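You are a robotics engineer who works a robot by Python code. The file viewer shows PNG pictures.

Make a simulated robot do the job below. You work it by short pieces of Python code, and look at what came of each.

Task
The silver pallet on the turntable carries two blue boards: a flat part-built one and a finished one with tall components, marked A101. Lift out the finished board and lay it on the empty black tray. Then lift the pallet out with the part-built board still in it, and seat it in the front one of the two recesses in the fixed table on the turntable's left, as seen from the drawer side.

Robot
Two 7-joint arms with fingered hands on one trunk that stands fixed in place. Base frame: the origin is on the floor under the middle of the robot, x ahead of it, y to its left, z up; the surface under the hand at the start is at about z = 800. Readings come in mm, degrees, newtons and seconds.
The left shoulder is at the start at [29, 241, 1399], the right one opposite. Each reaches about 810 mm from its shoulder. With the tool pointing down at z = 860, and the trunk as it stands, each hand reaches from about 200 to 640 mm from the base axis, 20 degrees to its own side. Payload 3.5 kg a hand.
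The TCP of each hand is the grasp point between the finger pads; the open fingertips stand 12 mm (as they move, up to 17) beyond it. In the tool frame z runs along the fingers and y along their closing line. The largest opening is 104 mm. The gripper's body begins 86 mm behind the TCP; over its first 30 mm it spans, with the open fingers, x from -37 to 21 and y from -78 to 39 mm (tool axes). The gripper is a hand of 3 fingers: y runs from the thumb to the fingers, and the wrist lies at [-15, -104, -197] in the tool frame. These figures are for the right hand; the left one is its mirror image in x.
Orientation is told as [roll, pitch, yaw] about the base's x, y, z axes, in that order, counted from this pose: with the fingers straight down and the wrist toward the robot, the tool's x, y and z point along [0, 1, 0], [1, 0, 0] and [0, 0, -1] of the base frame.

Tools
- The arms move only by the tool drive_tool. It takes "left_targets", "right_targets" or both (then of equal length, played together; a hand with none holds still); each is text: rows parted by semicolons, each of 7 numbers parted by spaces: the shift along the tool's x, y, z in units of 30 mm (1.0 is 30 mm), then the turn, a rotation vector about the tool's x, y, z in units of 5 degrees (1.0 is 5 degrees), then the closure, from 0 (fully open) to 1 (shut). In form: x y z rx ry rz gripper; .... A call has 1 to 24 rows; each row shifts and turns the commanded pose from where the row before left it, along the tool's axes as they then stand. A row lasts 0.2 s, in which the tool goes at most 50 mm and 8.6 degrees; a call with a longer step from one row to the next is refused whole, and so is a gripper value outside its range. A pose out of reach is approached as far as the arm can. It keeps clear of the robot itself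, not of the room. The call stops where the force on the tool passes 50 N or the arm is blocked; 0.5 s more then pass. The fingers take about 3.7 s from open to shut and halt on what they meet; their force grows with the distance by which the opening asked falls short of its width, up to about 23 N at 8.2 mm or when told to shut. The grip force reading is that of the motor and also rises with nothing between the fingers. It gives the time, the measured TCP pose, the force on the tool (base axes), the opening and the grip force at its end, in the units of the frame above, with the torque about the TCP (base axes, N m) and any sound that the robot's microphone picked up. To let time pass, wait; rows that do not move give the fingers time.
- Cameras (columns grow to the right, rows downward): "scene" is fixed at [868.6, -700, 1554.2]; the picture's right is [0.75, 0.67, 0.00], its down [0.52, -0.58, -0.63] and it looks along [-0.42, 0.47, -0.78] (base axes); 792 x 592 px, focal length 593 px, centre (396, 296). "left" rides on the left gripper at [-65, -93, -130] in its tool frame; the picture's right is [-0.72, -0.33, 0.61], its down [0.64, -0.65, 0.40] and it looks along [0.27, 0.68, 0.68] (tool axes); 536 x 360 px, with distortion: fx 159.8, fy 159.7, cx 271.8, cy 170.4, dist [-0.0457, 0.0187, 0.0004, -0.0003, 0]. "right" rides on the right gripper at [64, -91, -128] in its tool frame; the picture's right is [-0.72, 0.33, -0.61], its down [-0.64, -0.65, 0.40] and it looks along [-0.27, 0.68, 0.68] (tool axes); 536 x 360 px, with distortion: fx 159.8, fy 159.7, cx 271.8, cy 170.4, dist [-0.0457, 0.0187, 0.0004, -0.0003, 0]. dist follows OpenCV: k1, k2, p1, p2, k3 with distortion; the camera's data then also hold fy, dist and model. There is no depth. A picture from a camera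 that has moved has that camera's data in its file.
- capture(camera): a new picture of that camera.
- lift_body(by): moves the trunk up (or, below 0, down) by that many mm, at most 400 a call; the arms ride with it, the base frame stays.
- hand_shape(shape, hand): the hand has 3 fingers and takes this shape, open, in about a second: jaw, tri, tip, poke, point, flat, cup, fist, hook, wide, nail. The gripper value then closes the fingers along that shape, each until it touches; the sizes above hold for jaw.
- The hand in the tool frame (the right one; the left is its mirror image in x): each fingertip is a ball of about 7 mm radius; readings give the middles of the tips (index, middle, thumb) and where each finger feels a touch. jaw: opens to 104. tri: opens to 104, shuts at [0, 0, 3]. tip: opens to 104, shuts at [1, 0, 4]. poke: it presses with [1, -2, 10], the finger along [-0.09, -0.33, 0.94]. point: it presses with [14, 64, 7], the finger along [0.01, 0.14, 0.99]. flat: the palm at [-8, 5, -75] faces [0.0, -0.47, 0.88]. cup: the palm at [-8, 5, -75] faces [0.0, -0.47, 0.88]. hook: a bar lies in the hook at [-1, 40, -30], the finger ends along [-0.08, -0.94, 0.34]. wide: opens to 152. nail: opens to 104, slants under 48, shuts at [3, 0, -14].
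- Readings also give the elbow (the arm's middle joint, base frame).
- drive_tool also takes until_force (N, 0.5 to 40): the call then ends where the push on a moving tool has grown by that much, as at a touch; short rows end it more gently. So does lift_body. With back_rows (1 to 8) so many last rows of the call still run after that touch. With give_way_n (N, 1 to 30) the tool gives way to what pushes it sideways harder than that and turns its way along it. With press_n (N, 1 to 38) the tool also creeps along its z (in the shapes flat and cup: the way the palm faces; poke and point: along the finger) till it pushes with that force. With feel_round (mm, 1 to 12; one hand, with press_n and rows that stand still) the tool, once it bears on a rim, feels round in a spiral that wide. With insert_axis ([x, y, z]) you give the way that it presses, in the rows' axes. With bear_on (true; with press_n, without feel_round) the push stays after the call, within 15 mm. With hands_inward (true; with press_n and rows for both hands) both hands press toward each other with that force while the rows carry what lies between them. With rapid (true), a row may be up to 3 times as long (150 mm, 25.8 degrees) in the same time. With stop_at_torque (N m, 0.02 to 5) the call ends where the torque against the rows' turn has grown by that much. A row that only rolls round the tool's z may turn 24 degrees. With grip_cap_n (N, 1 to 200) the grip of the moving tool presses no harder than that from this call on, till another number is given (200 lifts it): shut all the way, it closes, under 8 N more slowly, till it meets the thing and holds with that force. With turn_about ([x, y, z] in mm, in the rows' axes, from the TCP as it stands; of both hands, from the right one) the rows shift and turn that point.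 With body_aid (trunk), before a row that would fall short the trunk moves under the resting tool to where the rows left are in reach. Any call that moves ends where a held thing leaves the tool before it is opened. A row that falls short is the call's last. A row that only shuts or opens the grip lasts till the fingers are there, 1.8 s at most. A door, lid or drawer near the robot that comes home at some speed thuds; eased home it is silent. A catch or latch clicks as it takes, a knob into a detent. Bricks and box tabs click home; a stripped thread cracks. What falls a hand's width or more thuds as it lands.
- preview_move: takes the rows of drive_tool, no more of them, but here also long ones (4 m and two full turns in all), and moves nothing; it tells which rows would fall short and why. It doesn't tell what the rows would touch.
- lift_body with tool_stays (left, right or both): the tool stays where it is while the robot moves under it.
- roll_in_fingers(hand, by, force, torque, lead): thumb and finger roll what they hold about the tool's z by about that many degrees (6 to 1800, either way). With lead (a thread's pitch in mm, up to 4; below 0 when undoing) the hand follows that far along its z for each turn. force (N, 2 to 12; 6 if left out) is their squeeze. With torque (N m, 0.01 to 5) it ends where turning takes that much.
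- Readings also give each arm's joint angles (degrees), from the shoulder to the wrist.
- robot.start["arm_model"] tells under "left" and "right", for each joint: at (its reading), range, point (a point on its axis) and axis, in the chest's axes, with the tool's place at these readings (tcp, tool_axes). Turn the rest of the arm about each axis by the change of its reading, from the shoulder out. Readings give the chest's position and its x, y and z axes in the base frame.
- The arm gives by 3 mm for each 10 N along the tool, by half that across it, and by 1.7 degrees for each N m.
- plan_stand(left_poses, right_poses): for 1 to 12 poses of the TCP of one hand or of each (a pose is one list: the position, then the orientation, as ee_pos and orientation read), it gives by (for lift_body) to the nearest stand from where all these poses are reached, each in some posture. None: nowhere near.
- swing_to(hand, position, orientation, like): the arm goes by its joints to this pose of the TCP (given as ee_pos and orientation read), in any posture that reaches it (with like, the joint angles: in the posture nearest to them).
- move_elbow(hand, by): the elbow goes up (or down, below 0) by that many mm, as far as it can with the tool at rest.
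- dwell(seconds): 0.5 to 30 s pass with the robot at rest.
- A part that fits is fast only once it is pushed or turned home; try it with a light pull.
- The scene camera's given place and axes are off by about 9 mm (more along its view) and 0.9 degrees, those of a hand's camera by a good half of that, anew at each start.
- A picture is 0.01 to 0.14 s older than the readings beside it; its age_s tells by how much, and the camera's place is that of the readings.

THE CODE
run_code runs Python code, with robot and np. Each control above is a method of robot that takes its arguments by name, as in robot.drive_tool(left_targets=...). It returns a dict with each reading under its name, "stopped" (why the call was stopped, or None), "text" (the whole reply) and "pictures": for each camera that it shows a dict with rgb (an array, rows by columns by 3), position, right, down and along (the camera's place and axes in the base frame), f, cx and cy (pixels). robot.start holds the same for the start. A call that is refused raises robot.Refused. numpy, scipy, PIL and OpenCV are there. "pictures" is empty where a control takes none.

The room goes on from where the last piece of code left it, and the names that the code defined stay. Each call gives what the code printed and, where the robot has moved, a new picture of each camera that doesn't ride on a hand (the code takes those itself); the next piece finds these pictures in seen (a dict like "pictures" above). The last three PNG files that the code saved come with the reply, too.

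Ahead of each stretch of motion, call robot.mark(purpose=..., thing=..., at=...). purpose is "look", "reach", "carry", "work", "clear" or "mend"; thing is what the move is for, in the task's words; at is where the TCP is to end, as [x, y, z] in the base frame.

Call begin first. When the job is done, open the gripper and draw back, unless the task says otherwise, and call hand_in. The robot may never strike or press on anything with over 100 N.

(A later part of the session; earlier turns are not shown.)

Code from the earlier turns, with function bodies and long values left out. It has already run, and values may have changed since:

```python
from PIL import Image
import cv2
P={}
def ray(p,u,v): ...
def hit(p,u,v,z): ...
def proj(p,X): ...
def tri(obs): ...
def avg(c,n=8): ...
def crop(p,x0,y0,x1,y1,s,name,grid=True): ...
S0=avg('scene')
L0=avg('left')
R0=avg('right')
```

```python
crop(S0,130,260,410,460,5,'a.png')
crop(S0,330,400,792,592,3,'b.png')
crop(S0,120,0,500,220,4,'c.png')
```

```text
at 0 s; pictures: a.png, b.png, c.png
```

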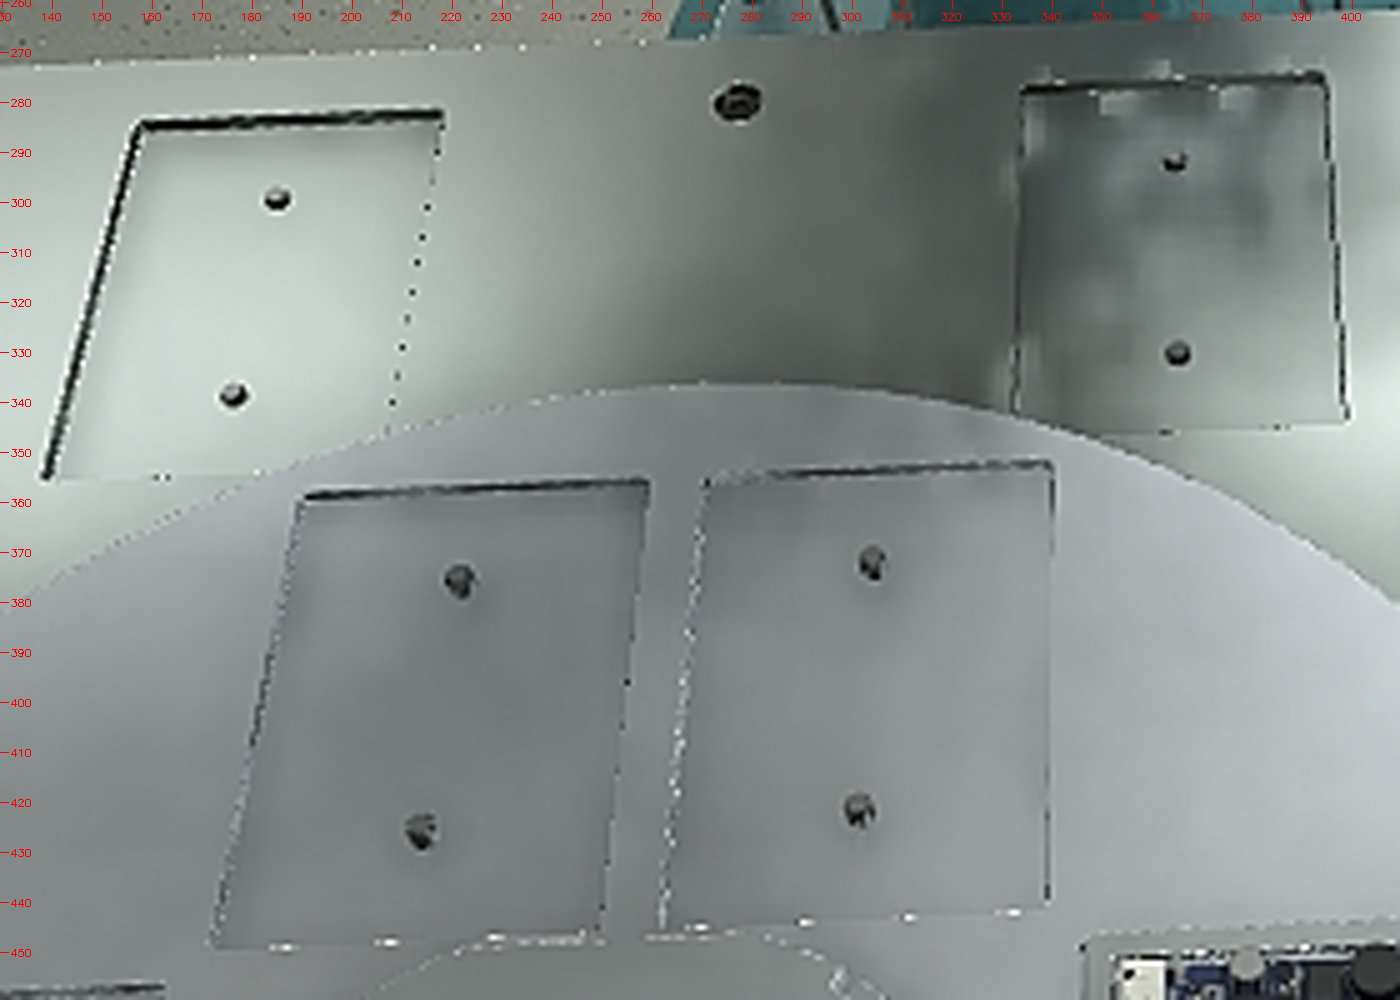

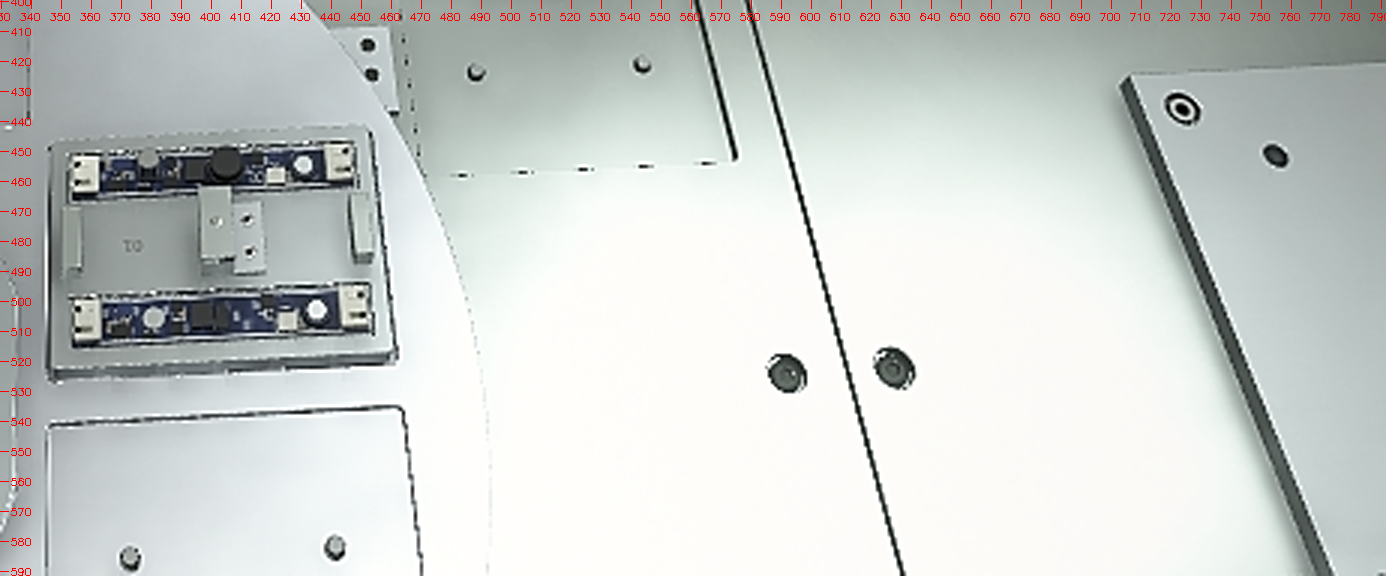

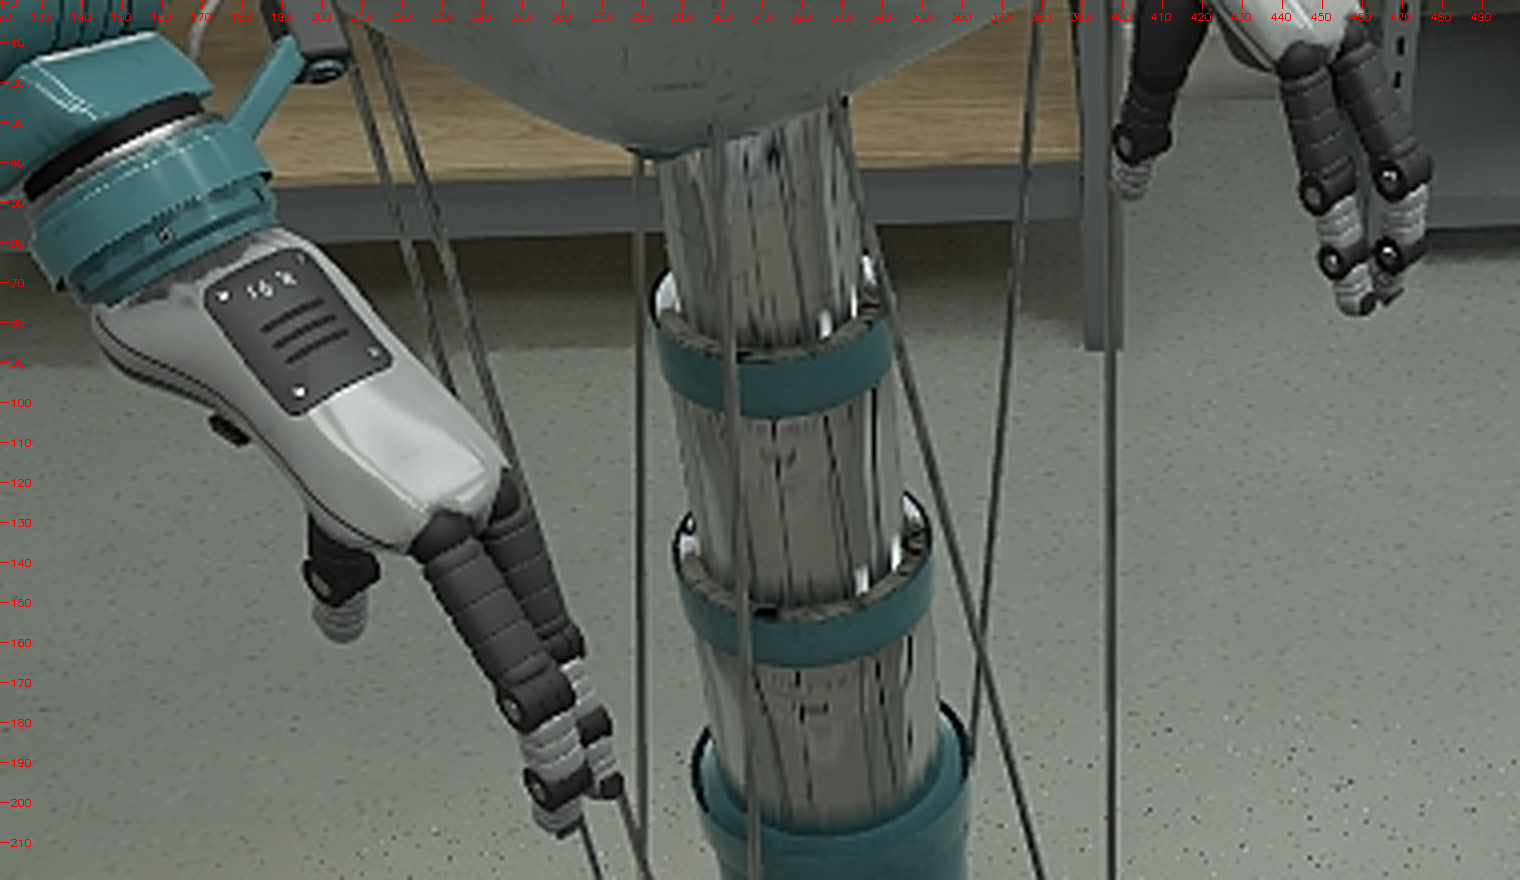

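```python
from scipy.optimize import least_squares
from scipy.spatial.transform import Rotation as Rot
VIEWS={'S':(S0,'scene'),'L0':(L0,'left'),'R0':(R0,'right')}
OBS={
'fl_pin1':{'S':(364.6,291.6),'L0':(416.3,136.7),'R0':(171.4,175.0)},
'fl_pin2':{'S':(365.2,330.0),'L0':(416.2,109.3),'R0':(202.8,174.4)},
't_pin_in':{'S':(488.2,423.3),'L0':(351.2,81.8),'R0':(241.6,132.8)},
't_pin_out':{'S':(543.6,420.9),'L0':(329.3,89.0),'R0':(237.4,116.5)},
'br1':{'S':(452.2,414.5),'L0':(366.3,76.4),'R0':(243.6,142.2)},
'br2':{'S':(453.4,424.3),'L0':(367.0,73.0),'R0':(247.1,142.4)},
'sa':{'S':(591.8,523.9),'L0':(327.3,64.7),'R0':(263.8,117.1)},
'sb':{'S':(627.6,522.3),'L0':(317.0,68.7),'R0':(261.5,109.5)},
'tt1':{'S':(304.2,372),'L0':(478.4,55.4),'R0':(240.7,198.3)},
'tt2':{'S':(301.5,421.5),'L0':(477.2,29.0),'R0':(261.7,195.6)},
'fs':{'S':(277.2,280),'R0':(162.2,238)},
'fr_pin1':{'S':(185,299.2),'R0':(185.2,312.1)},
'fr_pin2':{'S':(176.3,338.3),'R0':(222.5,291.9)},
'tray_fr':{'S':(423.6,279.6),'L0':(368,139),'R0':(167.5,138)},
'tray_fl':{'S':(566.3,292.2),'L0':(297.5,136.8),'R0':(177,80.3)},
'tray_bl':{'S':(571.5,372),'L0':(311.5,103),'R0':(221.5,98)},
'tray_br':{'S':(414.5,356.3),'L0':(381,93),'R0':(222,150)},
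'tt3':{'S':(441.3,582),'L0':(384.2,21.5)},
'tt4':{'S':(372.9,585.5),'L0':(417.3,3.5)},
'ss':{'S':(509.6,270.3),'L0':(314.5,153),'R0':(153.6,95.3)},
}
def corr(p,c):
    q=dict(p); M=np.stack([p['right'],p['down'],p['along']],1)
    U,_,Vt=np.linalg.svd(M); M=U@Vt
    M2=M@Rot.from_rotvec(np.radians(c[3:6])).as_matrix()
    q['position']=p['position']+M@c[:3]; q['right'],q['down'],q['along']=M2.T
    return q
CAMS=['scene','left','right']
SIG={'scene':[5,5,9,.55,.55,.55],'left':[3,3,5,.35,.35,.35],'right':[3,3,5,.35,.35,.35]}
def BA(OBS,levels,known={},w={},verbose=True,extra=None):
    names=list(OBS)
    X0=[tri([(VIEWS[v][0],*uv) for v,uv in OBS[n].items()])[0] for n in names]
    def f(x):
        C={c:x[6*i:6*i+6] for i,c in enumerate(CAMS)}
        V={v:corr(p,C[c]) for v,(p,c) in VIEWS.items()}
        X=dict(zip(names,x[18:].reshape(-1,3)))
        r=[C[c]/SIG[c] for c in CAMS]
        for n in names:
            for v,uv in OBS[n].items(): r.append((proj(V[v],X[n])-uv)/w.get(n,0.4))
        for n,(Xk,v,uv,s) in known.items(): r.append((proj(V[v],Xk)-uv)/s)
        for g in levels:
            z=np.array([X[n][2] for n in g]); r.append((z-z.mean())/0.5)
        if extra: r.append(extra(X))
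        return np.concatenate(r)
    s=least_squares(f,np.r_[np.zeros(18),np.ravel(X0)],loss='soft_l1')
    x=s.x;C={c:x[6*i:6*i+6] for i,c in enumerate(CAMS)}
    V={v:corr(p,C[c]) for v,(p,c) in VIEWS.items()}
    X=dict(zip(names,x[18:].reshape(-1,3)))
    sd=np.sqrt(np.diag(np.linalg.inv(s.jac.T@s.jac)))[18:].reshape(-1,3)
    if verbose:
        for c in C: print(c,C[c].round(2))
        for i,n in enumerate(names): print(n,X[n].round(1),sd[i].round(1),{v:(proj(V[v],X[n])-uv).round(1).tolist() for v,uv in OBS[n].items()})
        for n,(Xk,v,uv,s_) in known.items(): print(n,(proj(V[v],Xk)-uv).round(1))
    return C,V,X
LEV=[['fl_pin1','fl_pin2','t_pin_in','t_pin_out','fr_pin1','fr_pin2'],['sa','sb','fs','ss'],['tt1','tt2','tt3','tt4'],['tray_fr','tray_fl','tray_bl','tray_br']]
C,V,X=BA(OBS,LEV)
R_DOWN=np.array([[0,1,0],[1,0,0],[0,0,-1.]]).T
def Rof(o): return Rot.from_euler('xyz',o,degrees=True).as_matrix()@R_DOWN
st=robot.start
for h in ['left','right']:
    T=np.array(st[h+'_ee_pos'])+np.array(st[h+'_fingertips'])@Rof(st[h+'_orientation']).T
    print(h,proj(S0,T).round(1).tolist(),proj(V['S'],T).round(1).tolist(), proj(V['L0' if h=='left' else 'R0'],T).round(1).tolist())
```

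```text
scene [ 2.9   5.7  11.4  -0.85 -0.48  0.17]
left [ 0.28 -0.13 -1.28 -0.12  0.09  0.12]
right [ 0.39 -0.18 -6.51 -0.1  -0.07  0.16]
fl_pin1 [ 429.7 -292.1  797.6] [4.  2.7 6.7] {'S': [0.0, -0.1], 'L0': [0.1, -0.2], 'R0': [-0.0, -0.1]}
fl_pin2 [ 482.8 -345.8  797.8] [4.4 3.1 6.6] {'S': [0.2, 0.0], 'L0': [0.3, 0.0], 'R0': [0.0, -0.1]}
t_pin_in [ 715.4 -346.6  797.9] [6.8 3.4 6.6] {'S': [-0.1, 0.1], 'L0': [-0.1, 0.2], 'R0': [-0.0, -0.1]}
t_pin_out [ 769.6 -293.4  797.8] [7.5 3.2 6.6] {'S': [-0.1, 0.1], 'L0': [-0.2, 0.1], 'R0': [0.0, -0.1]}
br1 [ 673.4 -373.5  808.7] [6.3 3.5 6.5] {'S': [0.0, 0.0], 'L0': [0.1, -0.1], 'R0': [-0.1, -0.1]}
br2 [ 683.7 -383.9  809. ] [6.4 3.6 6.5] {'S': [-0.0, 0.0], 'L0': [-0.2, -0.1], 'R0': [-0.1, 0.1]}
sa [ 889.5 -372.1  802.1] [8.9 3.9 6.7] {'S': [0.0, -0.0], 'L0': [-0.1, 0.0], 'R0': [0.2, 0.2]}
sb [ 921.  -341.5  802.2] [9.3 3.8 6.7] {'S': [0.0, 0.0], 'L0': [0.2, 0.3], 'R0': [0.1, 0.1]}
tt1 [ 481.2 -466.4  822.6] [4.3 4.1 6.3] {'S': [0.0, 0.0], 'L0': [0.0, 0.0], 'R0': [-0.0, 0.0]}
tt2 [ 534.2 -520.7  822.6] [4.8 4.7 6.3] {'S': [-0.4, 0.0], 'L0': [-0.2, 0.1], 'R0': [0.0, -0.1]}
fs [ 309.3 -371.6  802.1] [3.5 3.2 6.7] {'S': [-0.0, -0.1], 'R0': [0.0, -0.0]}
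fr_pin1 [ 225.9 -493.8  797.7] [3.6 4.3 6.7] {'S': [-0.0, -0.1], 'R0': [0.1, -0.0]}
fr_pin2 [ 279.1 -547.6  797.9] [3.6 4.9 6.6] {'S': [0.1, 0.1], 'R0': [-0.0, 0.1]}
tray_fr [ 493.2 -222.4  815.3] [4.6 2.7 6.5] {'S': [-0.4, 0.0], 'L0': [-1.0, -0.1], 'R0': [-0.0, -0.0]}
tray_fl [676.8 -94.3 815.3] [6.6 3.4 6.5] {'S': [-0.3, 0.2], 'L0': [-0.6, 0.1], 'R0': [0.0, -0.6]}
tray_bl [ 759.7 -212.8  815.4] [7.4 3.  6.4] {'S': [0.0, -0.0], 'L0': [-0.1, 0.0], 'R0': [-0.1, 0.7]}
tray_br [ 577.2 -339.9  815.3] [5.3 3.1 6.4] {'S': [0.3, -0.1], 'L0': [0.4, -0.0], 'R0': [0.1, 0.2]}
tt3 [ 796.6 -548.7  822.5] [7.6 5.3 6.4] {'S': [0.1, -0.0], 'L0': [0.1, -0.1]}
tt4 [ 742.2 -602.3  822.5] [7.  5.8 6.4] {'S': [0.1, -0.0], 'L0': [0.2, -0.1]}
ss [ 579.6 -104.2  802.1] [5.6 3.2 6.7] {'S': [0.2, -0.1], 'L0': [0.6, -0.1], 'R0': [-0.1, 0.1]}
left [[455.1, 85.7], [462.6, 81.7], [399.3, 55.9]] [[458.6, 68.7], [466.3, 64.6], [401.8, 38.9]] [[264.3, 165.0], [255.5, 172.7], [299.3, 256.8]]
right [[263.0, 207.4], [253.1, 216.4], [198.4, 166.6]] [[262.9, 192.6], [252.8, 201.7], [197.4, 151.7]] [[278.9, 164.8], [287.3, 172.4], [242.9, 256.5]]
at 0 s; pictures: none, as the robot has not moved
```

```python
crop(S0,185,130,290,220,12,'a.png')
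crop(S0,385,15,490,95,12,'b.png')
crop(L0,210,120,330,270,7,'c.png')
```

```text
at 0 s; pictures: a.png, b.png, c.png
```

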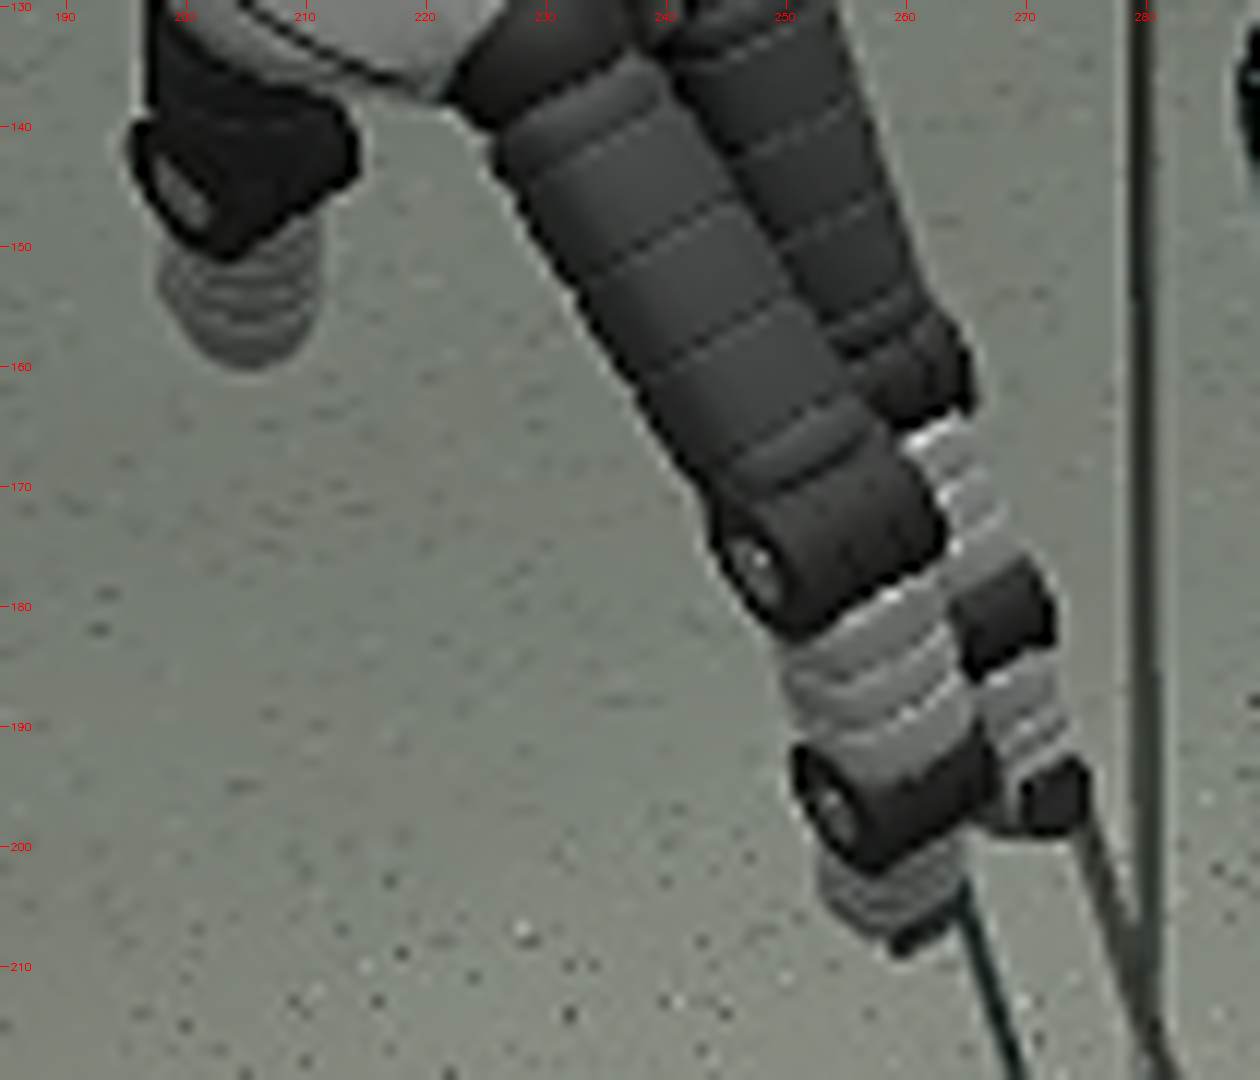

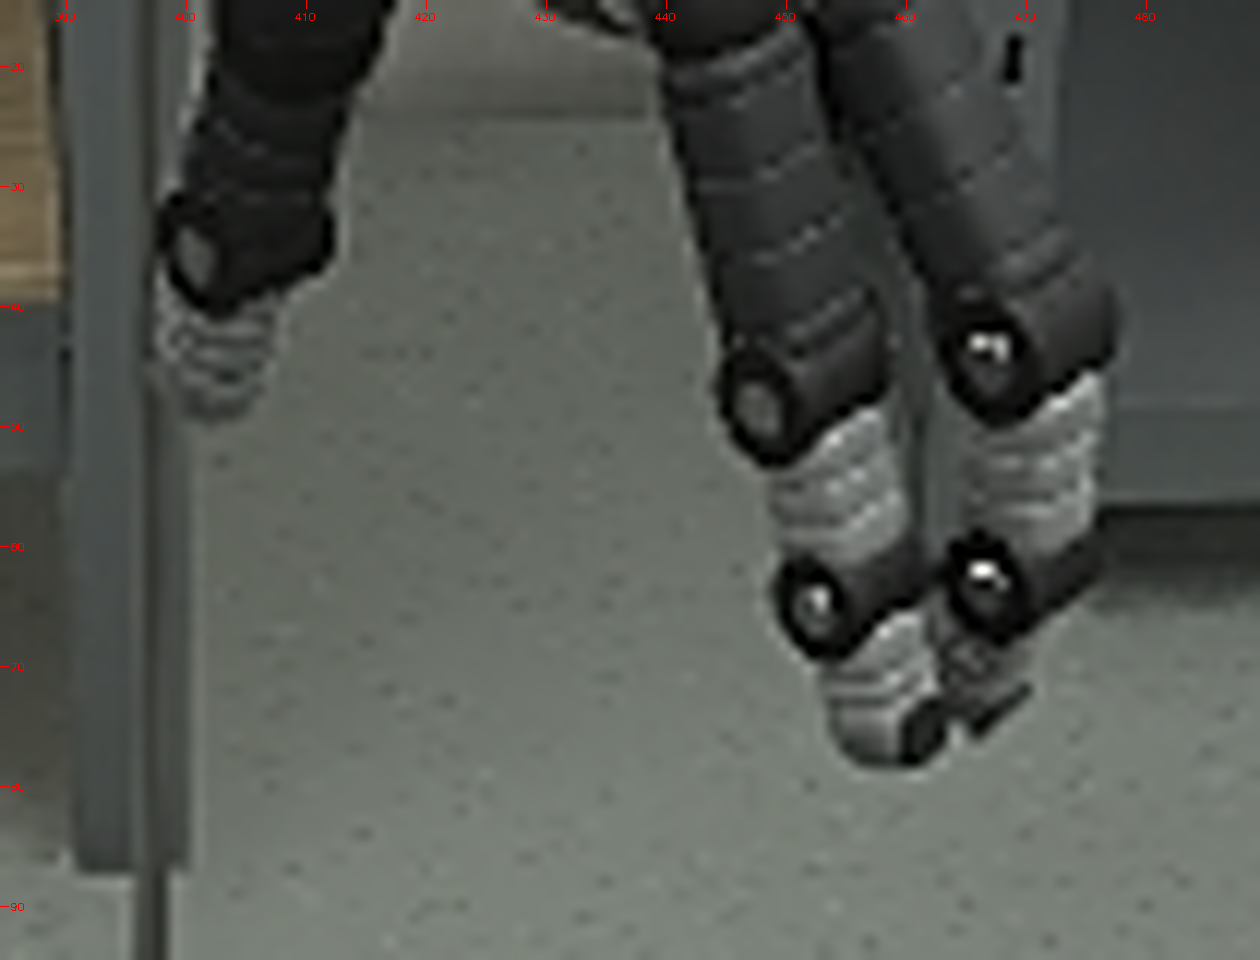

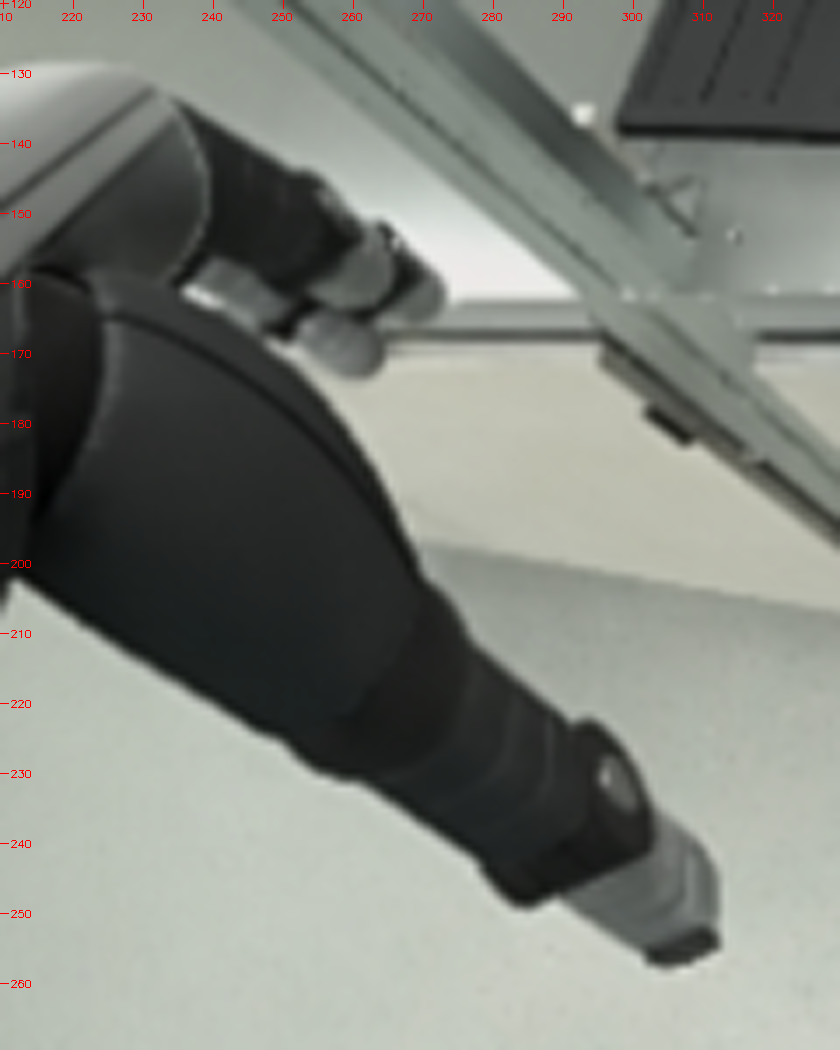

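```python
def tips(r,h): return np.array(r[h+'_ee_pos'])+np.array(r[h+'_fingertips'])@Rof(r[h+'_orientation']).T
TL=tips(st,'left');TR=tips(st,'right')
KN={'li':(TL[0],'S',(458.2,73.6),.8),'lm':(TL[1],'S',(465.3,70),1.2),'lt':(TL[2],'S',(402.3,44.6),.8),
'ri':(TR[0],'S',(269.3,194),1),'rm':(TR[1],'S',(258.6,202.6),.8),'rt':(TR[2],'S',(205,154.6),.8),
'Li':(TL[0],'L0',(268.3,161.3),.7),'Lm':(TL[1],'L0',(259.8,168.7),.7),'Lt':(TL[2],'L0',(304,249),1.5),
'Rt':(TR[2],'R0',(239,252),2)}
C,V,X=BA(OBS,LEV,KN)
crop(R0,215,130,320,270,7,'c.png')
```

```text
scene [  0.97   9.2  -10.45  -0.69  -0.42   0.09]
left [-5.35  4.79 -8.46 -0.06  0.24  0.01]
right [  4.62   1.   -15.87  -0.23  -0.04   0.02]
fl_pin1 [ 427.4 -292.9  794.8] [1.1 1.  1.5] {'S': [0.1, -0.1], 'L0': [0.1, -0.2], 'R0': [-0.0, -0.0]}
fl_pin2 [ 482.  -348.   794.9] [1.3 1.1 1.5] {'S': [0.2, 0.0], 'L0': [0.4, 0.0], 'R0': [0.0, -0.0]}
t_pin_in [ 720.4 -348.9  795. ] [1.7 1.3 1.5] {'S': [-0.1, 0.1], 'L0': [-0.1, 0.2], 'R0': [-0.0, -0.1]}
t_pin_out [ 776.  -294.2  794.9] [1.8 1.4 1.5] {'S': [-0.1, 0.1], 'L0': [-0.2, 0.1], 'R0': [0.1, -0.2]}
br1 [ 677.5 -376.5  806.1] [1.6 1.3 1.7] {'S': [0.0, 0.0], 'L0': [0.1, -0.1], 'R0': [-0.1, -0.1]}
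br2 [ 688.  -387.1  806.3] [1.6 1.3 1.7] {'S': [-0.0, -0.0], 'L0': [-0.1, -0.1], 'R0': [-0.1, 0.2]}
sa [ 899.  -375.1  799.4] [2.3 1.6 1.6] {'S': [0.0, -0.0], 'L0': [-0.1, 0.0], 'R0': [0.3, 0.1]}
sb [ 931.2 -343.7  799.5] [2.4 1.7 1.6] {'S': [0.0, -0.0], 'L0': [0.2, 0.3], 'R0': [0.2, 0.0]}
tt1 [ 480.6 -471.9  820.5] [1.4 1.2 1.6] {'S': [0.1, -0.0], 'L0': [0.0, -0.0], 'R0': [-0.0, 0.1]}
tt2 [ 535.  -527.6  820.6] [1.5 1.3 1.7] {'S': [-0.3, 0.0], 'L0': [-0.2, 0.1], 'R0': [0.1, 0.0]}
fs [ 304.1 -374.5  799.4] [1.4 1.2 1.6] {'S': [0.1, -0.1], 'R0': [0.1, 0.1]}
fr_pin1 [ 218.6 -500.   794.8] [1.7 1.6 1.5] {'S': [-0.0, -0.1], 'R0': [0.1, -0.0]}
fr_pin2 [ 273.3 -555.2  795. ] [1.7 1.7 1.5] {'S': [0.0, 0.1], 'R0': [-0.1, 0.0]}
tray_fr [ 492.5 -221.3  813. ] [1.2 1.1 1.4] {'S': [-0.3, 0.1], 'L0': [-0.9, -0.1], 'R0': [-0.1, -0.0]}
tray_fl [680.6 -89.8 813. ] [1.6 1.6 1.5] {'S': [-0.3, 0.3], 'L0': [-0.8, 0.0], 'R0': [-0.0, -0.8]}
tray_bl [ 765.7 -211.4  813. ] [1.7 1.5 1.5] {'S': [0.0, -0.0], 'L0': [-0.2, -0.0], 'R0': [-0.0, 0.6]}
tray_br [ 578.7 -341.9  812.9] [1.4 1.2 1.4] {'S': [0.4, -0.1], 'L0': [0.5, -0.1], 'R0': [0.1, 0.2]}
tt3 [ 804.  -556.4  820.4] [2.1 1.5 1.7] {'S': [0.1, -0.0], 'L0': [0.1, -0.1]}
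tt4 [ 748.2 -611.3  820.5] [2.  1.6 1.8] {'S': [0.1, -0.0], 'L0': [0.2, -0.0]}
ss [ 580.9 -100.1  799.5] [1.3 1.3 1.6] {'S': [0.1, 0.0], 'L0': [0.4, -0.1], 'R0': [-0.2, -0.0]}
li [-0.2  0.1]
lm [ 0.2 -0.3]
lt [ 0.3 -0.2]
ri [-1.   0.1]
rm [-0.1  0.3]
rt [-0.6 -0.3]
Li [-0.1  0.4]
Lm [-0.2  0.5]
Lt [-0.3 -1.9]
Rt [ 0.9 -2.9]
at 0 s; pictures: c.png
```

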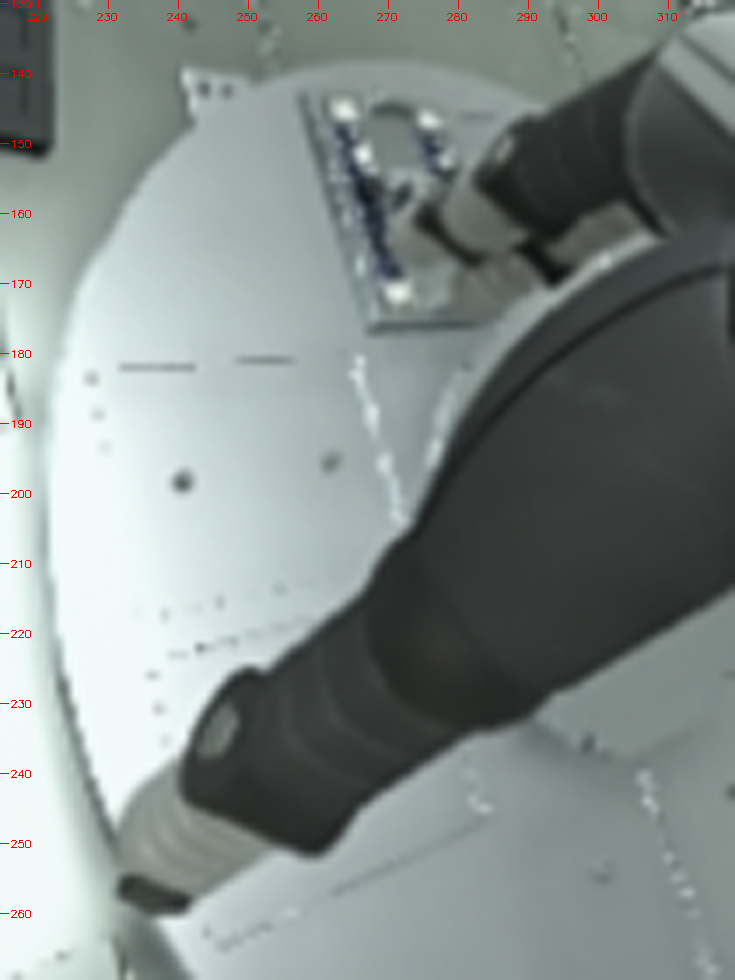

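```python
d=(X['fl_pin1']-X['fr_pin1'])+(X['fl_pin2']-X['fr_pin2']); TH=np.degrees(np.arctan2(d[1],d[0]));print(TH)
ea=np.array([np.cos(np.radians(TH)),np.sin(np.radians(TH)),0]); eb=np.array([ea[1],-ea[0],0]); ez=np.array([0,0,1.])
def ab(P): P=np.asarray(P); return np.array([P@ea,P@eb,P[2]])
def xyz(a,b,z): return a*ea+b*eb+z*ez
for n in X: print(n,ab(X[n]).round(1))
def T(**k):
    P_,r=tri([(V[v],*uv) for v,uv in k.items()]); return ab(P_).round(1),[x.tolist() for x in r]
print('pal corner fr',T(S=(346.5,447.5),L0=(431.5,32.5),R0=(267.5,176)))
print('pal corner fl',T(S=(451.5,441.2),L0=(369.5,57),R0=(258.5,142.5)))
print('handle top',T(S=(401.7,473.2),L0=(397,27.3)))
print('conn r',T(S=(358,457.5),L0=(424.5,28.5),R0=(271.3,171)))
print('conn l',T(S=(442.5,453),L0=(374.5,50.5),R0=(263.7,145)))
print('big cap',T(S=(405.3,453),L0=(394,41)))
print('conn2 l',T(S=(447.5,501),L0=(376,37),R0=(275.7,146.5)))
def H(v,u,vv,z): return ab(hit(V[v],u,vv,z)).round(1)
print('recess',[H('S',*p,799.5) for p in [(462,391.3),(559,386),(575.3,453.3),(470.7,458.3)]])
print('pallet',[H('S',*p,830) for p in [(346.5,447.5),(451.5,441.2),(460.5,516),(346.5,522)]])
print('post',[H('S',*p,800) for p in [(524,262),(527,283),(564,281),(560,255),(28,277),(0,305)]])
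def ortho(v,z,a0,a1,b0,b1,s,name=None,step=10):
    a=np.arange(a0,a1,1/s);b=np.arange(b0,b1,1/s);A,B=np.meshgrid(a,b)
    W=A[...,None]*ea+B[...,None]*eb+z*ez
    uv=proj(V[v],W).astype(np.float32)
    im=cv2.remap(V[v]['rgb'],uv[...,0],uv[...,1],cv2.INTER_CUBIC)
    for x in range(int(np.ceil(a0/step))*step,int(a1),step):
        Xp=int((x-a0)*s); cv2.line(im,(Xp,0),(Xp,8),(255,0,0),1); cv2.putText(im,str(x),(Xp-12,20),0,0.35,(255,0,0),1)
    for y in range(int(np.ceil(b0/step))*step,int(b1),step):
        Y=int((y-b0)*s); cv2.line(im,(0,Y),(8,Y),(255,0,0),1); cv2.putText(im,str(y),(10,Y+4),0,0.35,(255,0,0),1)
    if name: Image.fromarray(im).save(name)
    return im
ortho('S',800,-500,600,350,1150,1.2,'a.png',50);ortho('S',830,50,210,770,900,8,'b.png');
```

```text
44.780830871669444
fl_pin1 [ 97.1 509.  794.8]
fl_pin2 [ 97.  586.5 794.9]
t_pin_in [265.6 755.1 795. ]
t_pin_out [343.6 755.4 794.9]
br1 [215.7 744.4 806.1]
br2 [215.6 759.4 806.3]
sa [373.9 899.5 799.4]
sb [418.9 899.9 799.5]
tt1 [  8.7 673.5 820.5]
tt2 [  8.1 751.4 820.6]
fs [-48.  480.  799.4]
fr_pin1 [-197.   508.9  794.8]
fr_pin2 [-197.1  586.6  795. ]
tray_fr [193.7 504.  813. ]
tray_fl [419.9 543.2 813. ]
tray_bl [394.6 689.4 813. ]
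tray_br [169.9 650.4 812.9]
tt3 [178.7 961.2 820.4]
tt4 [100.4 961.  820.5]
ss [341.8 480.2 799.5]
pal corner fr (array([ 71.7, 794.5, 827.3]), [[1.1, -0.5], [0.3, 0.3], [0.4, 0.2]])
pal corner fl (array([207. , 794.7, 830.2]), [[-0.5, 0.0], [-0.0, 0.4], [0.3, -0.2]])
handle top (array([139.9, 843.2, 852.3]), [[0.2, -0.0], [0.1, -0.0]])
conn r (array([ 86.2, 811.7, 834.5]), [[0.6, -0.7], [-0.7, 0.5], [0.4, 0.5]])
conn l (array([194.3, 811.8, 834.2]), [[0.3, -0.2], [-0.1, 0.1], [0.1, 0.1]])
big cap (array([146.1, 811.3, 838.2]), [[-0.0, 0.0], [-0.0, 0.0]])
conn2 l (array([194.3, 873.8, 834.9]), [[0.3, -0.3], [-0.0, 0.1], [0.1, 0.1]])
recess [array([234.5, 705.1, 799.5]), array([375.9, 703.9, 799.5]), array([375.2, 806.8, 799.5]), array([234.2, 806.6, 799.5])]
pallet [array([ 70.4, 796.3, 830. ]), array([207.6, 794.7, 830. ]), array([208.2, 891.2, 830. ]), array([ 70.7, 891.3, 830. ])]
post [array([369. , 463.5, 800. ]), array([365.5, 509.7, 800. ]), array([427.3, 508.7, 800. ]), array([433.5, 451. , 800. ]), array([-466.8,  451.2,  800. ]), array([-492.3,  509. ,  800. ])]
at 0 s; pictures: a.png, b.png
```

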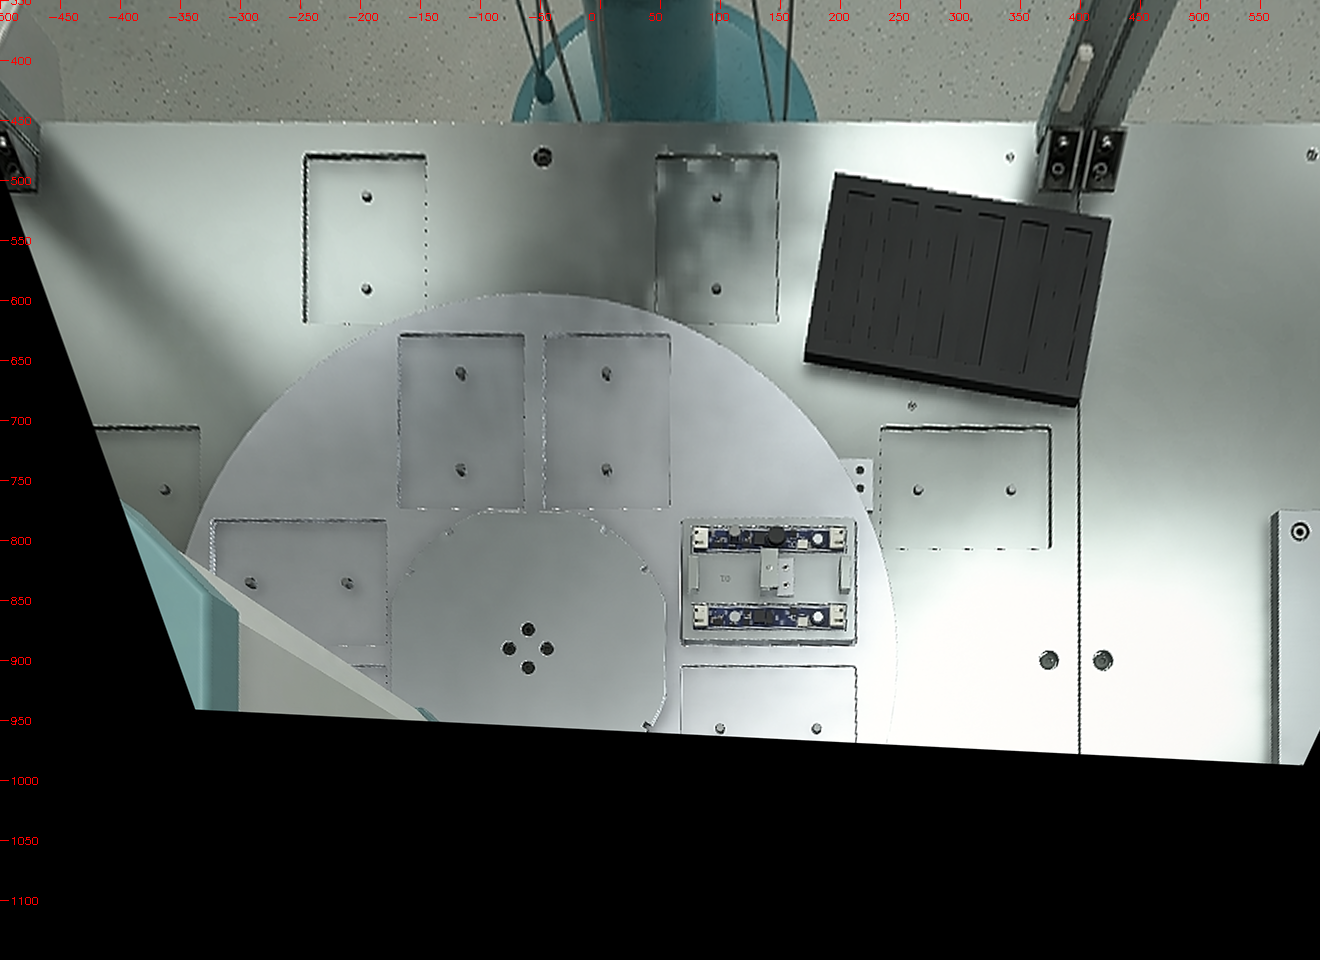

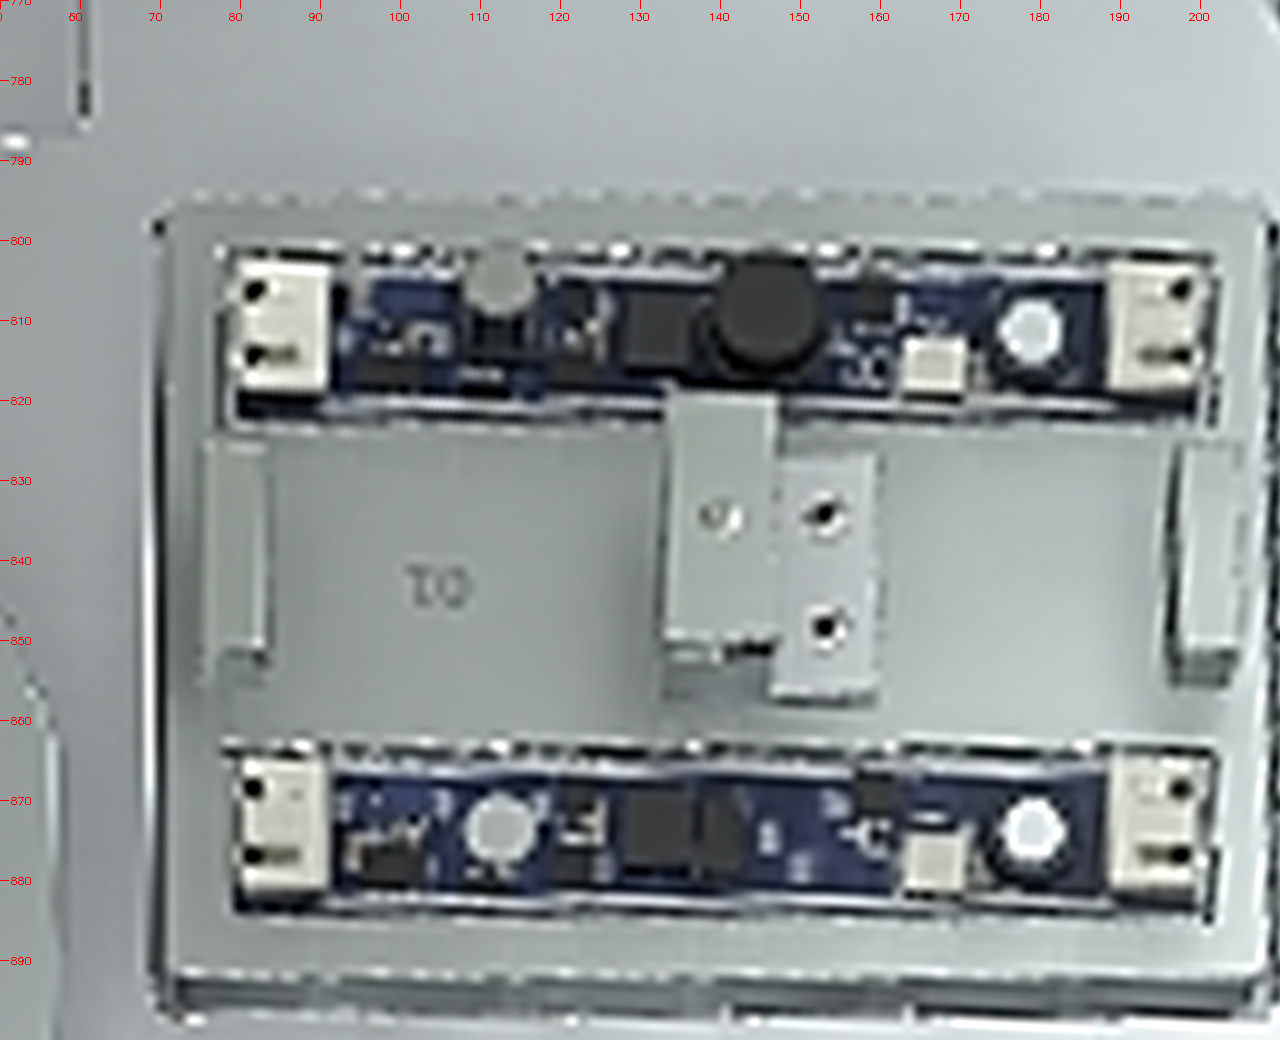

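```python
def ori(R): return Rot.from_matrix(R@R_DOWN.T).as_euler('xyz',degrees=True)
def Rt(yaw,ty=0,tx=0): return Rof([0,0,yaw])@Rot.from_rotvec([0,np.radians(ty),0]).as_matrix()@Rot.from_rotvec([np.radians(tx),0,0]).as_matrix()
def pose(P,R): return [float(x) for x in np.r_[P,ori(R)]]
print(robot.plan_stand(right_poses=[pose(xyz(140,843,842),Rt(-45))]))
for nm,Pp in [('cap',xyz(146,812,840)),('handle',xyz(140,843,845)),('target',xyz(305,755,820)),('tray',xyz(280,595,830))]:
    for yaw in [-90,-60,-45,-20,0,20,45]:
        r=robot.plan_stand(right_poses=[pose(Pp,Rt(yaw))])
        print(nm,Pp.round(),yaw,r.get('by'))
```

```text
{'stopped': None, 'text': 'by: -400.0', 'by': -400.0, 'pictures': {}}
cap [ 676. -474.  840.] -90 -400.0
cap [ 676. -474.  840.] -60 -400.0
cap [ 676. -474.  840.] -45 -400.0
cap [ 676. -474.  840.] -20 -400.0
cap [ 676. -474.  840.] 0 -400.0
cap [ 676. -474.  840.] 20 -400.0
cap [ 676. -474.  840.] 45 None
handle [ 693. -500.  845.] -90 None
handle [ 693. -500.  845.] -60 -400.0
handle [ 693. -500.  845.] -45 -400.0
handle [ 693. -500.  845.] -20 -400.0
handle [ 693. -500.  845.] 0 -400.0
handle [ 693. -500.  845.] 20 -400.0
handle [ 693. -500.  845.] 45 None
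target [ 748. -321.  820.] -90 None
target [ 748. -321.  820.] -60 -400.0
target [ 748. -321.  820.] -45 -400.0
target [ 748. -321.  820.] -20 -400.0
target [ 748. -321.  820.] 0 -400.0
target [ 748. -321.  820.] 20 -400.0
target [ 748. -321.  820.] 45 None
tray [ 618. -225.  830.] -90 -400.0
tray [ 618. -225.  830.] -60 -300.0
tray [ 618. -225.  830.] -45 -300.0
tray [ 618. -225.  830.] -20 -300.0
tray [ 618. -225.  830.] 0 -300.0
tray [ 618. -225.  830.] 20 -300.0
tray [ 618. -225.  830.] 45 -300.0
at 0 s; pictures: scene
```

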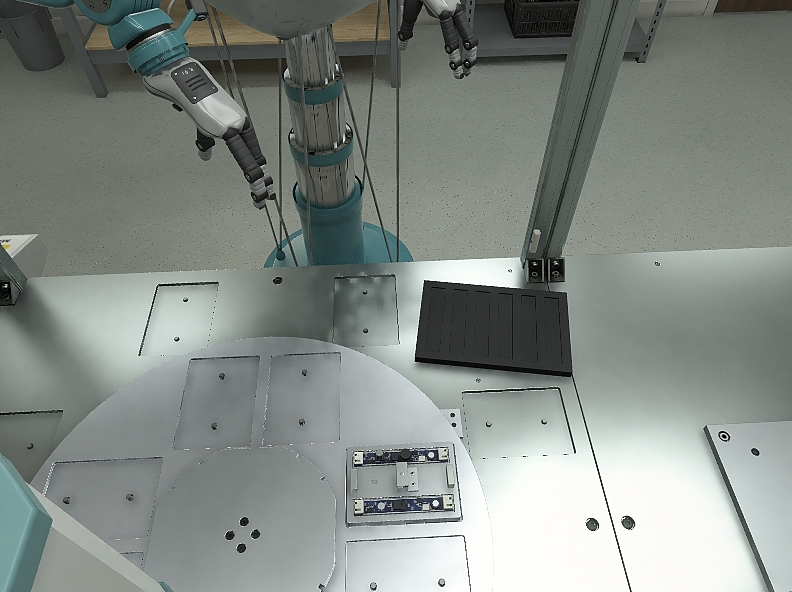

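```python
import time
AM=st['arm_model']['right']
def fk(q,cp,ca,am=AM):
    pts=np.array(am['point'],float);ax=np.array(am['axis'],float);tcp=np.array(am['tcp'],float);Rr=np.array(am['tool_axes'],float).T
    for i in range(7):
        M=Rot.from_rotvec(ax[i]/np.linalg.norm(ax[i])*np.radians(q[i]-am['at'][i])).as_matrix();o=pts[i].copy()
        pts[i+1:]=(pts[i+1:]-o)@M.T+o;ax[i+1:]=ax[i+1:]@M.T;tcp=M@(tcp-o)+o;Rr=M@Rr
    A=np.array(ca).T
    return A@tcp+cp,A@Rr,pts@A.T+cp
t_,R_,pts=fk(st['right_joint angles'],np.array(st['chest position']),st['chest axes']);print(t_,pts.round())
print(np.linalg.norm(pts[3]-pts[1]),np.linalg.norm(pts[5]-pts[3]))
t0=time.time()
for nm,Pp in [('cap',xyz(146,812,840)),('handle',xyz(140,843,845)),('target',xyz(305,755,820))]:
    for yaw,ty,tx in [(30,0,0),(38,0,0),(45,-5,0),(45,-10,0),(45,-15,0),(45,-20,0),(45,-30,0),(-45,0,-10),(-45,0,-20),(-45,0,-30),(-135,10,0),(-135,20,0),(-135,30,0)]:
        R=Rt(yaw,ty,tx)
        r=robot.plan_stand(right_poses=[pose(Pp,R)])
        print(nm,(yaw,ty,tx),(Pp+R@[-15,-104,-197]).round(),r.get('by'))
print(time.time()-t0)
```

```text
[ 349.7963359  -421.1296554  1082.07266378] [[  30. -172. 1400.]
 [  30. -239. 1400.]
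 [   6. -322. 1372.]
 [ -21. -520. 1299.]
 [  71. -510. 1285.]
 [ 246. -436. 1280.]
 [ 279. -436. 1236.]]
303.05025140693465 279.8610044969962
cap (30, 0, 0) [ 593. -539. 1037.] -400.0
cap (38, 0, 0) [ 603. -549. 1037.] None
cap (45, -5, 0) [ 600. -545. 1038.] -400.0
cap (45, -10, 0) [ 588. -533. 1037.] -400.0
cap (45, -15, 0) [ 576. -521. 1034.] -400.0
cap (45, -20, 0) [ 564. -509. 1030.] -400.0
cap (45, -30, 0) [ 542. -487. 1018.] -400.0
cap (-45, 0, -10) [ 568. -388. 1016.] -400.0
cap (-45, 0, -20) [ 548. -367.  990.] -400.0
cap (-45, 0, -30) [ 532. -351.  959.] -300.0
cap (-135, 10, 0) [ 715. -365. 1031.] None
cap (-135, 20, 0) [ 692. -342. 1020.] None
cap (-135, 30, 0) [ 670. -321. 1003.] -400.0
handle (30, 0, 0) [ 611. -565. 1042.] None
handle (38, 0, 0) [ 620. -576. 1042.] None
handle (45, -5, 0) [ 618. -572. 1043.] None
handle (45, -10, 0) [ 606. -560. 1042.] None
handle (45, -15, 0) [ 594. -547. 1039.] -400.0
handle (45, -20, 0) [ 582. -536. 1035.] -400.0
handle (45, -30, 0) [ 559. -513. 1023.] -400.0
handle (-45, 0, -10) [ 586. -414. 1021.] -400.0
handle (-45, 0, -20) [ 566. -394.  995.] -400.0
handle (-45, 0, -30) [ 549. -377.  964.] -400.0
handle (-135, 10, 0) [ 732. -392. 1036.] None
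handle (-135, 20, 0) [ 709. -369. 1025.] None
handle (-135, 30, 0) [ 688. -347. 1008.] None
target (30, 0, 0) [ 666. -386. 1017.] -400.0
target (38, 0, 0) [ 676. -397. 1017.] None
target (45, -5, 0) [ 673. -393. 1018.] -400.0
target (45, -10, 0) [ 661. -381. 1017.] -400.0
target (45, -15, 0) [ 649. -369. 1014.] -400.0
target (45, -20, 0) [ 637. -357. 1010.] -400.0
target (45, -30, 0) [ 614. -334.  998.] -400.0
target (-45, 0, -10) [ 641. -235.  996.] -400.0
target (-45, 0, -20) [ 621. -215.  970.] -400.0
target (-45, 0, -30) [ 604. -198.  939.] -400.0
target (-135, 10, 0) [ 787. -213. 1011.] None
target (-135, 20, 0) [ 764. -190. 1000.] None
target (-135, 30, 0) [ 743. -169.  983.] None
4.019784927368164
at 0 s; pictures: scene
```

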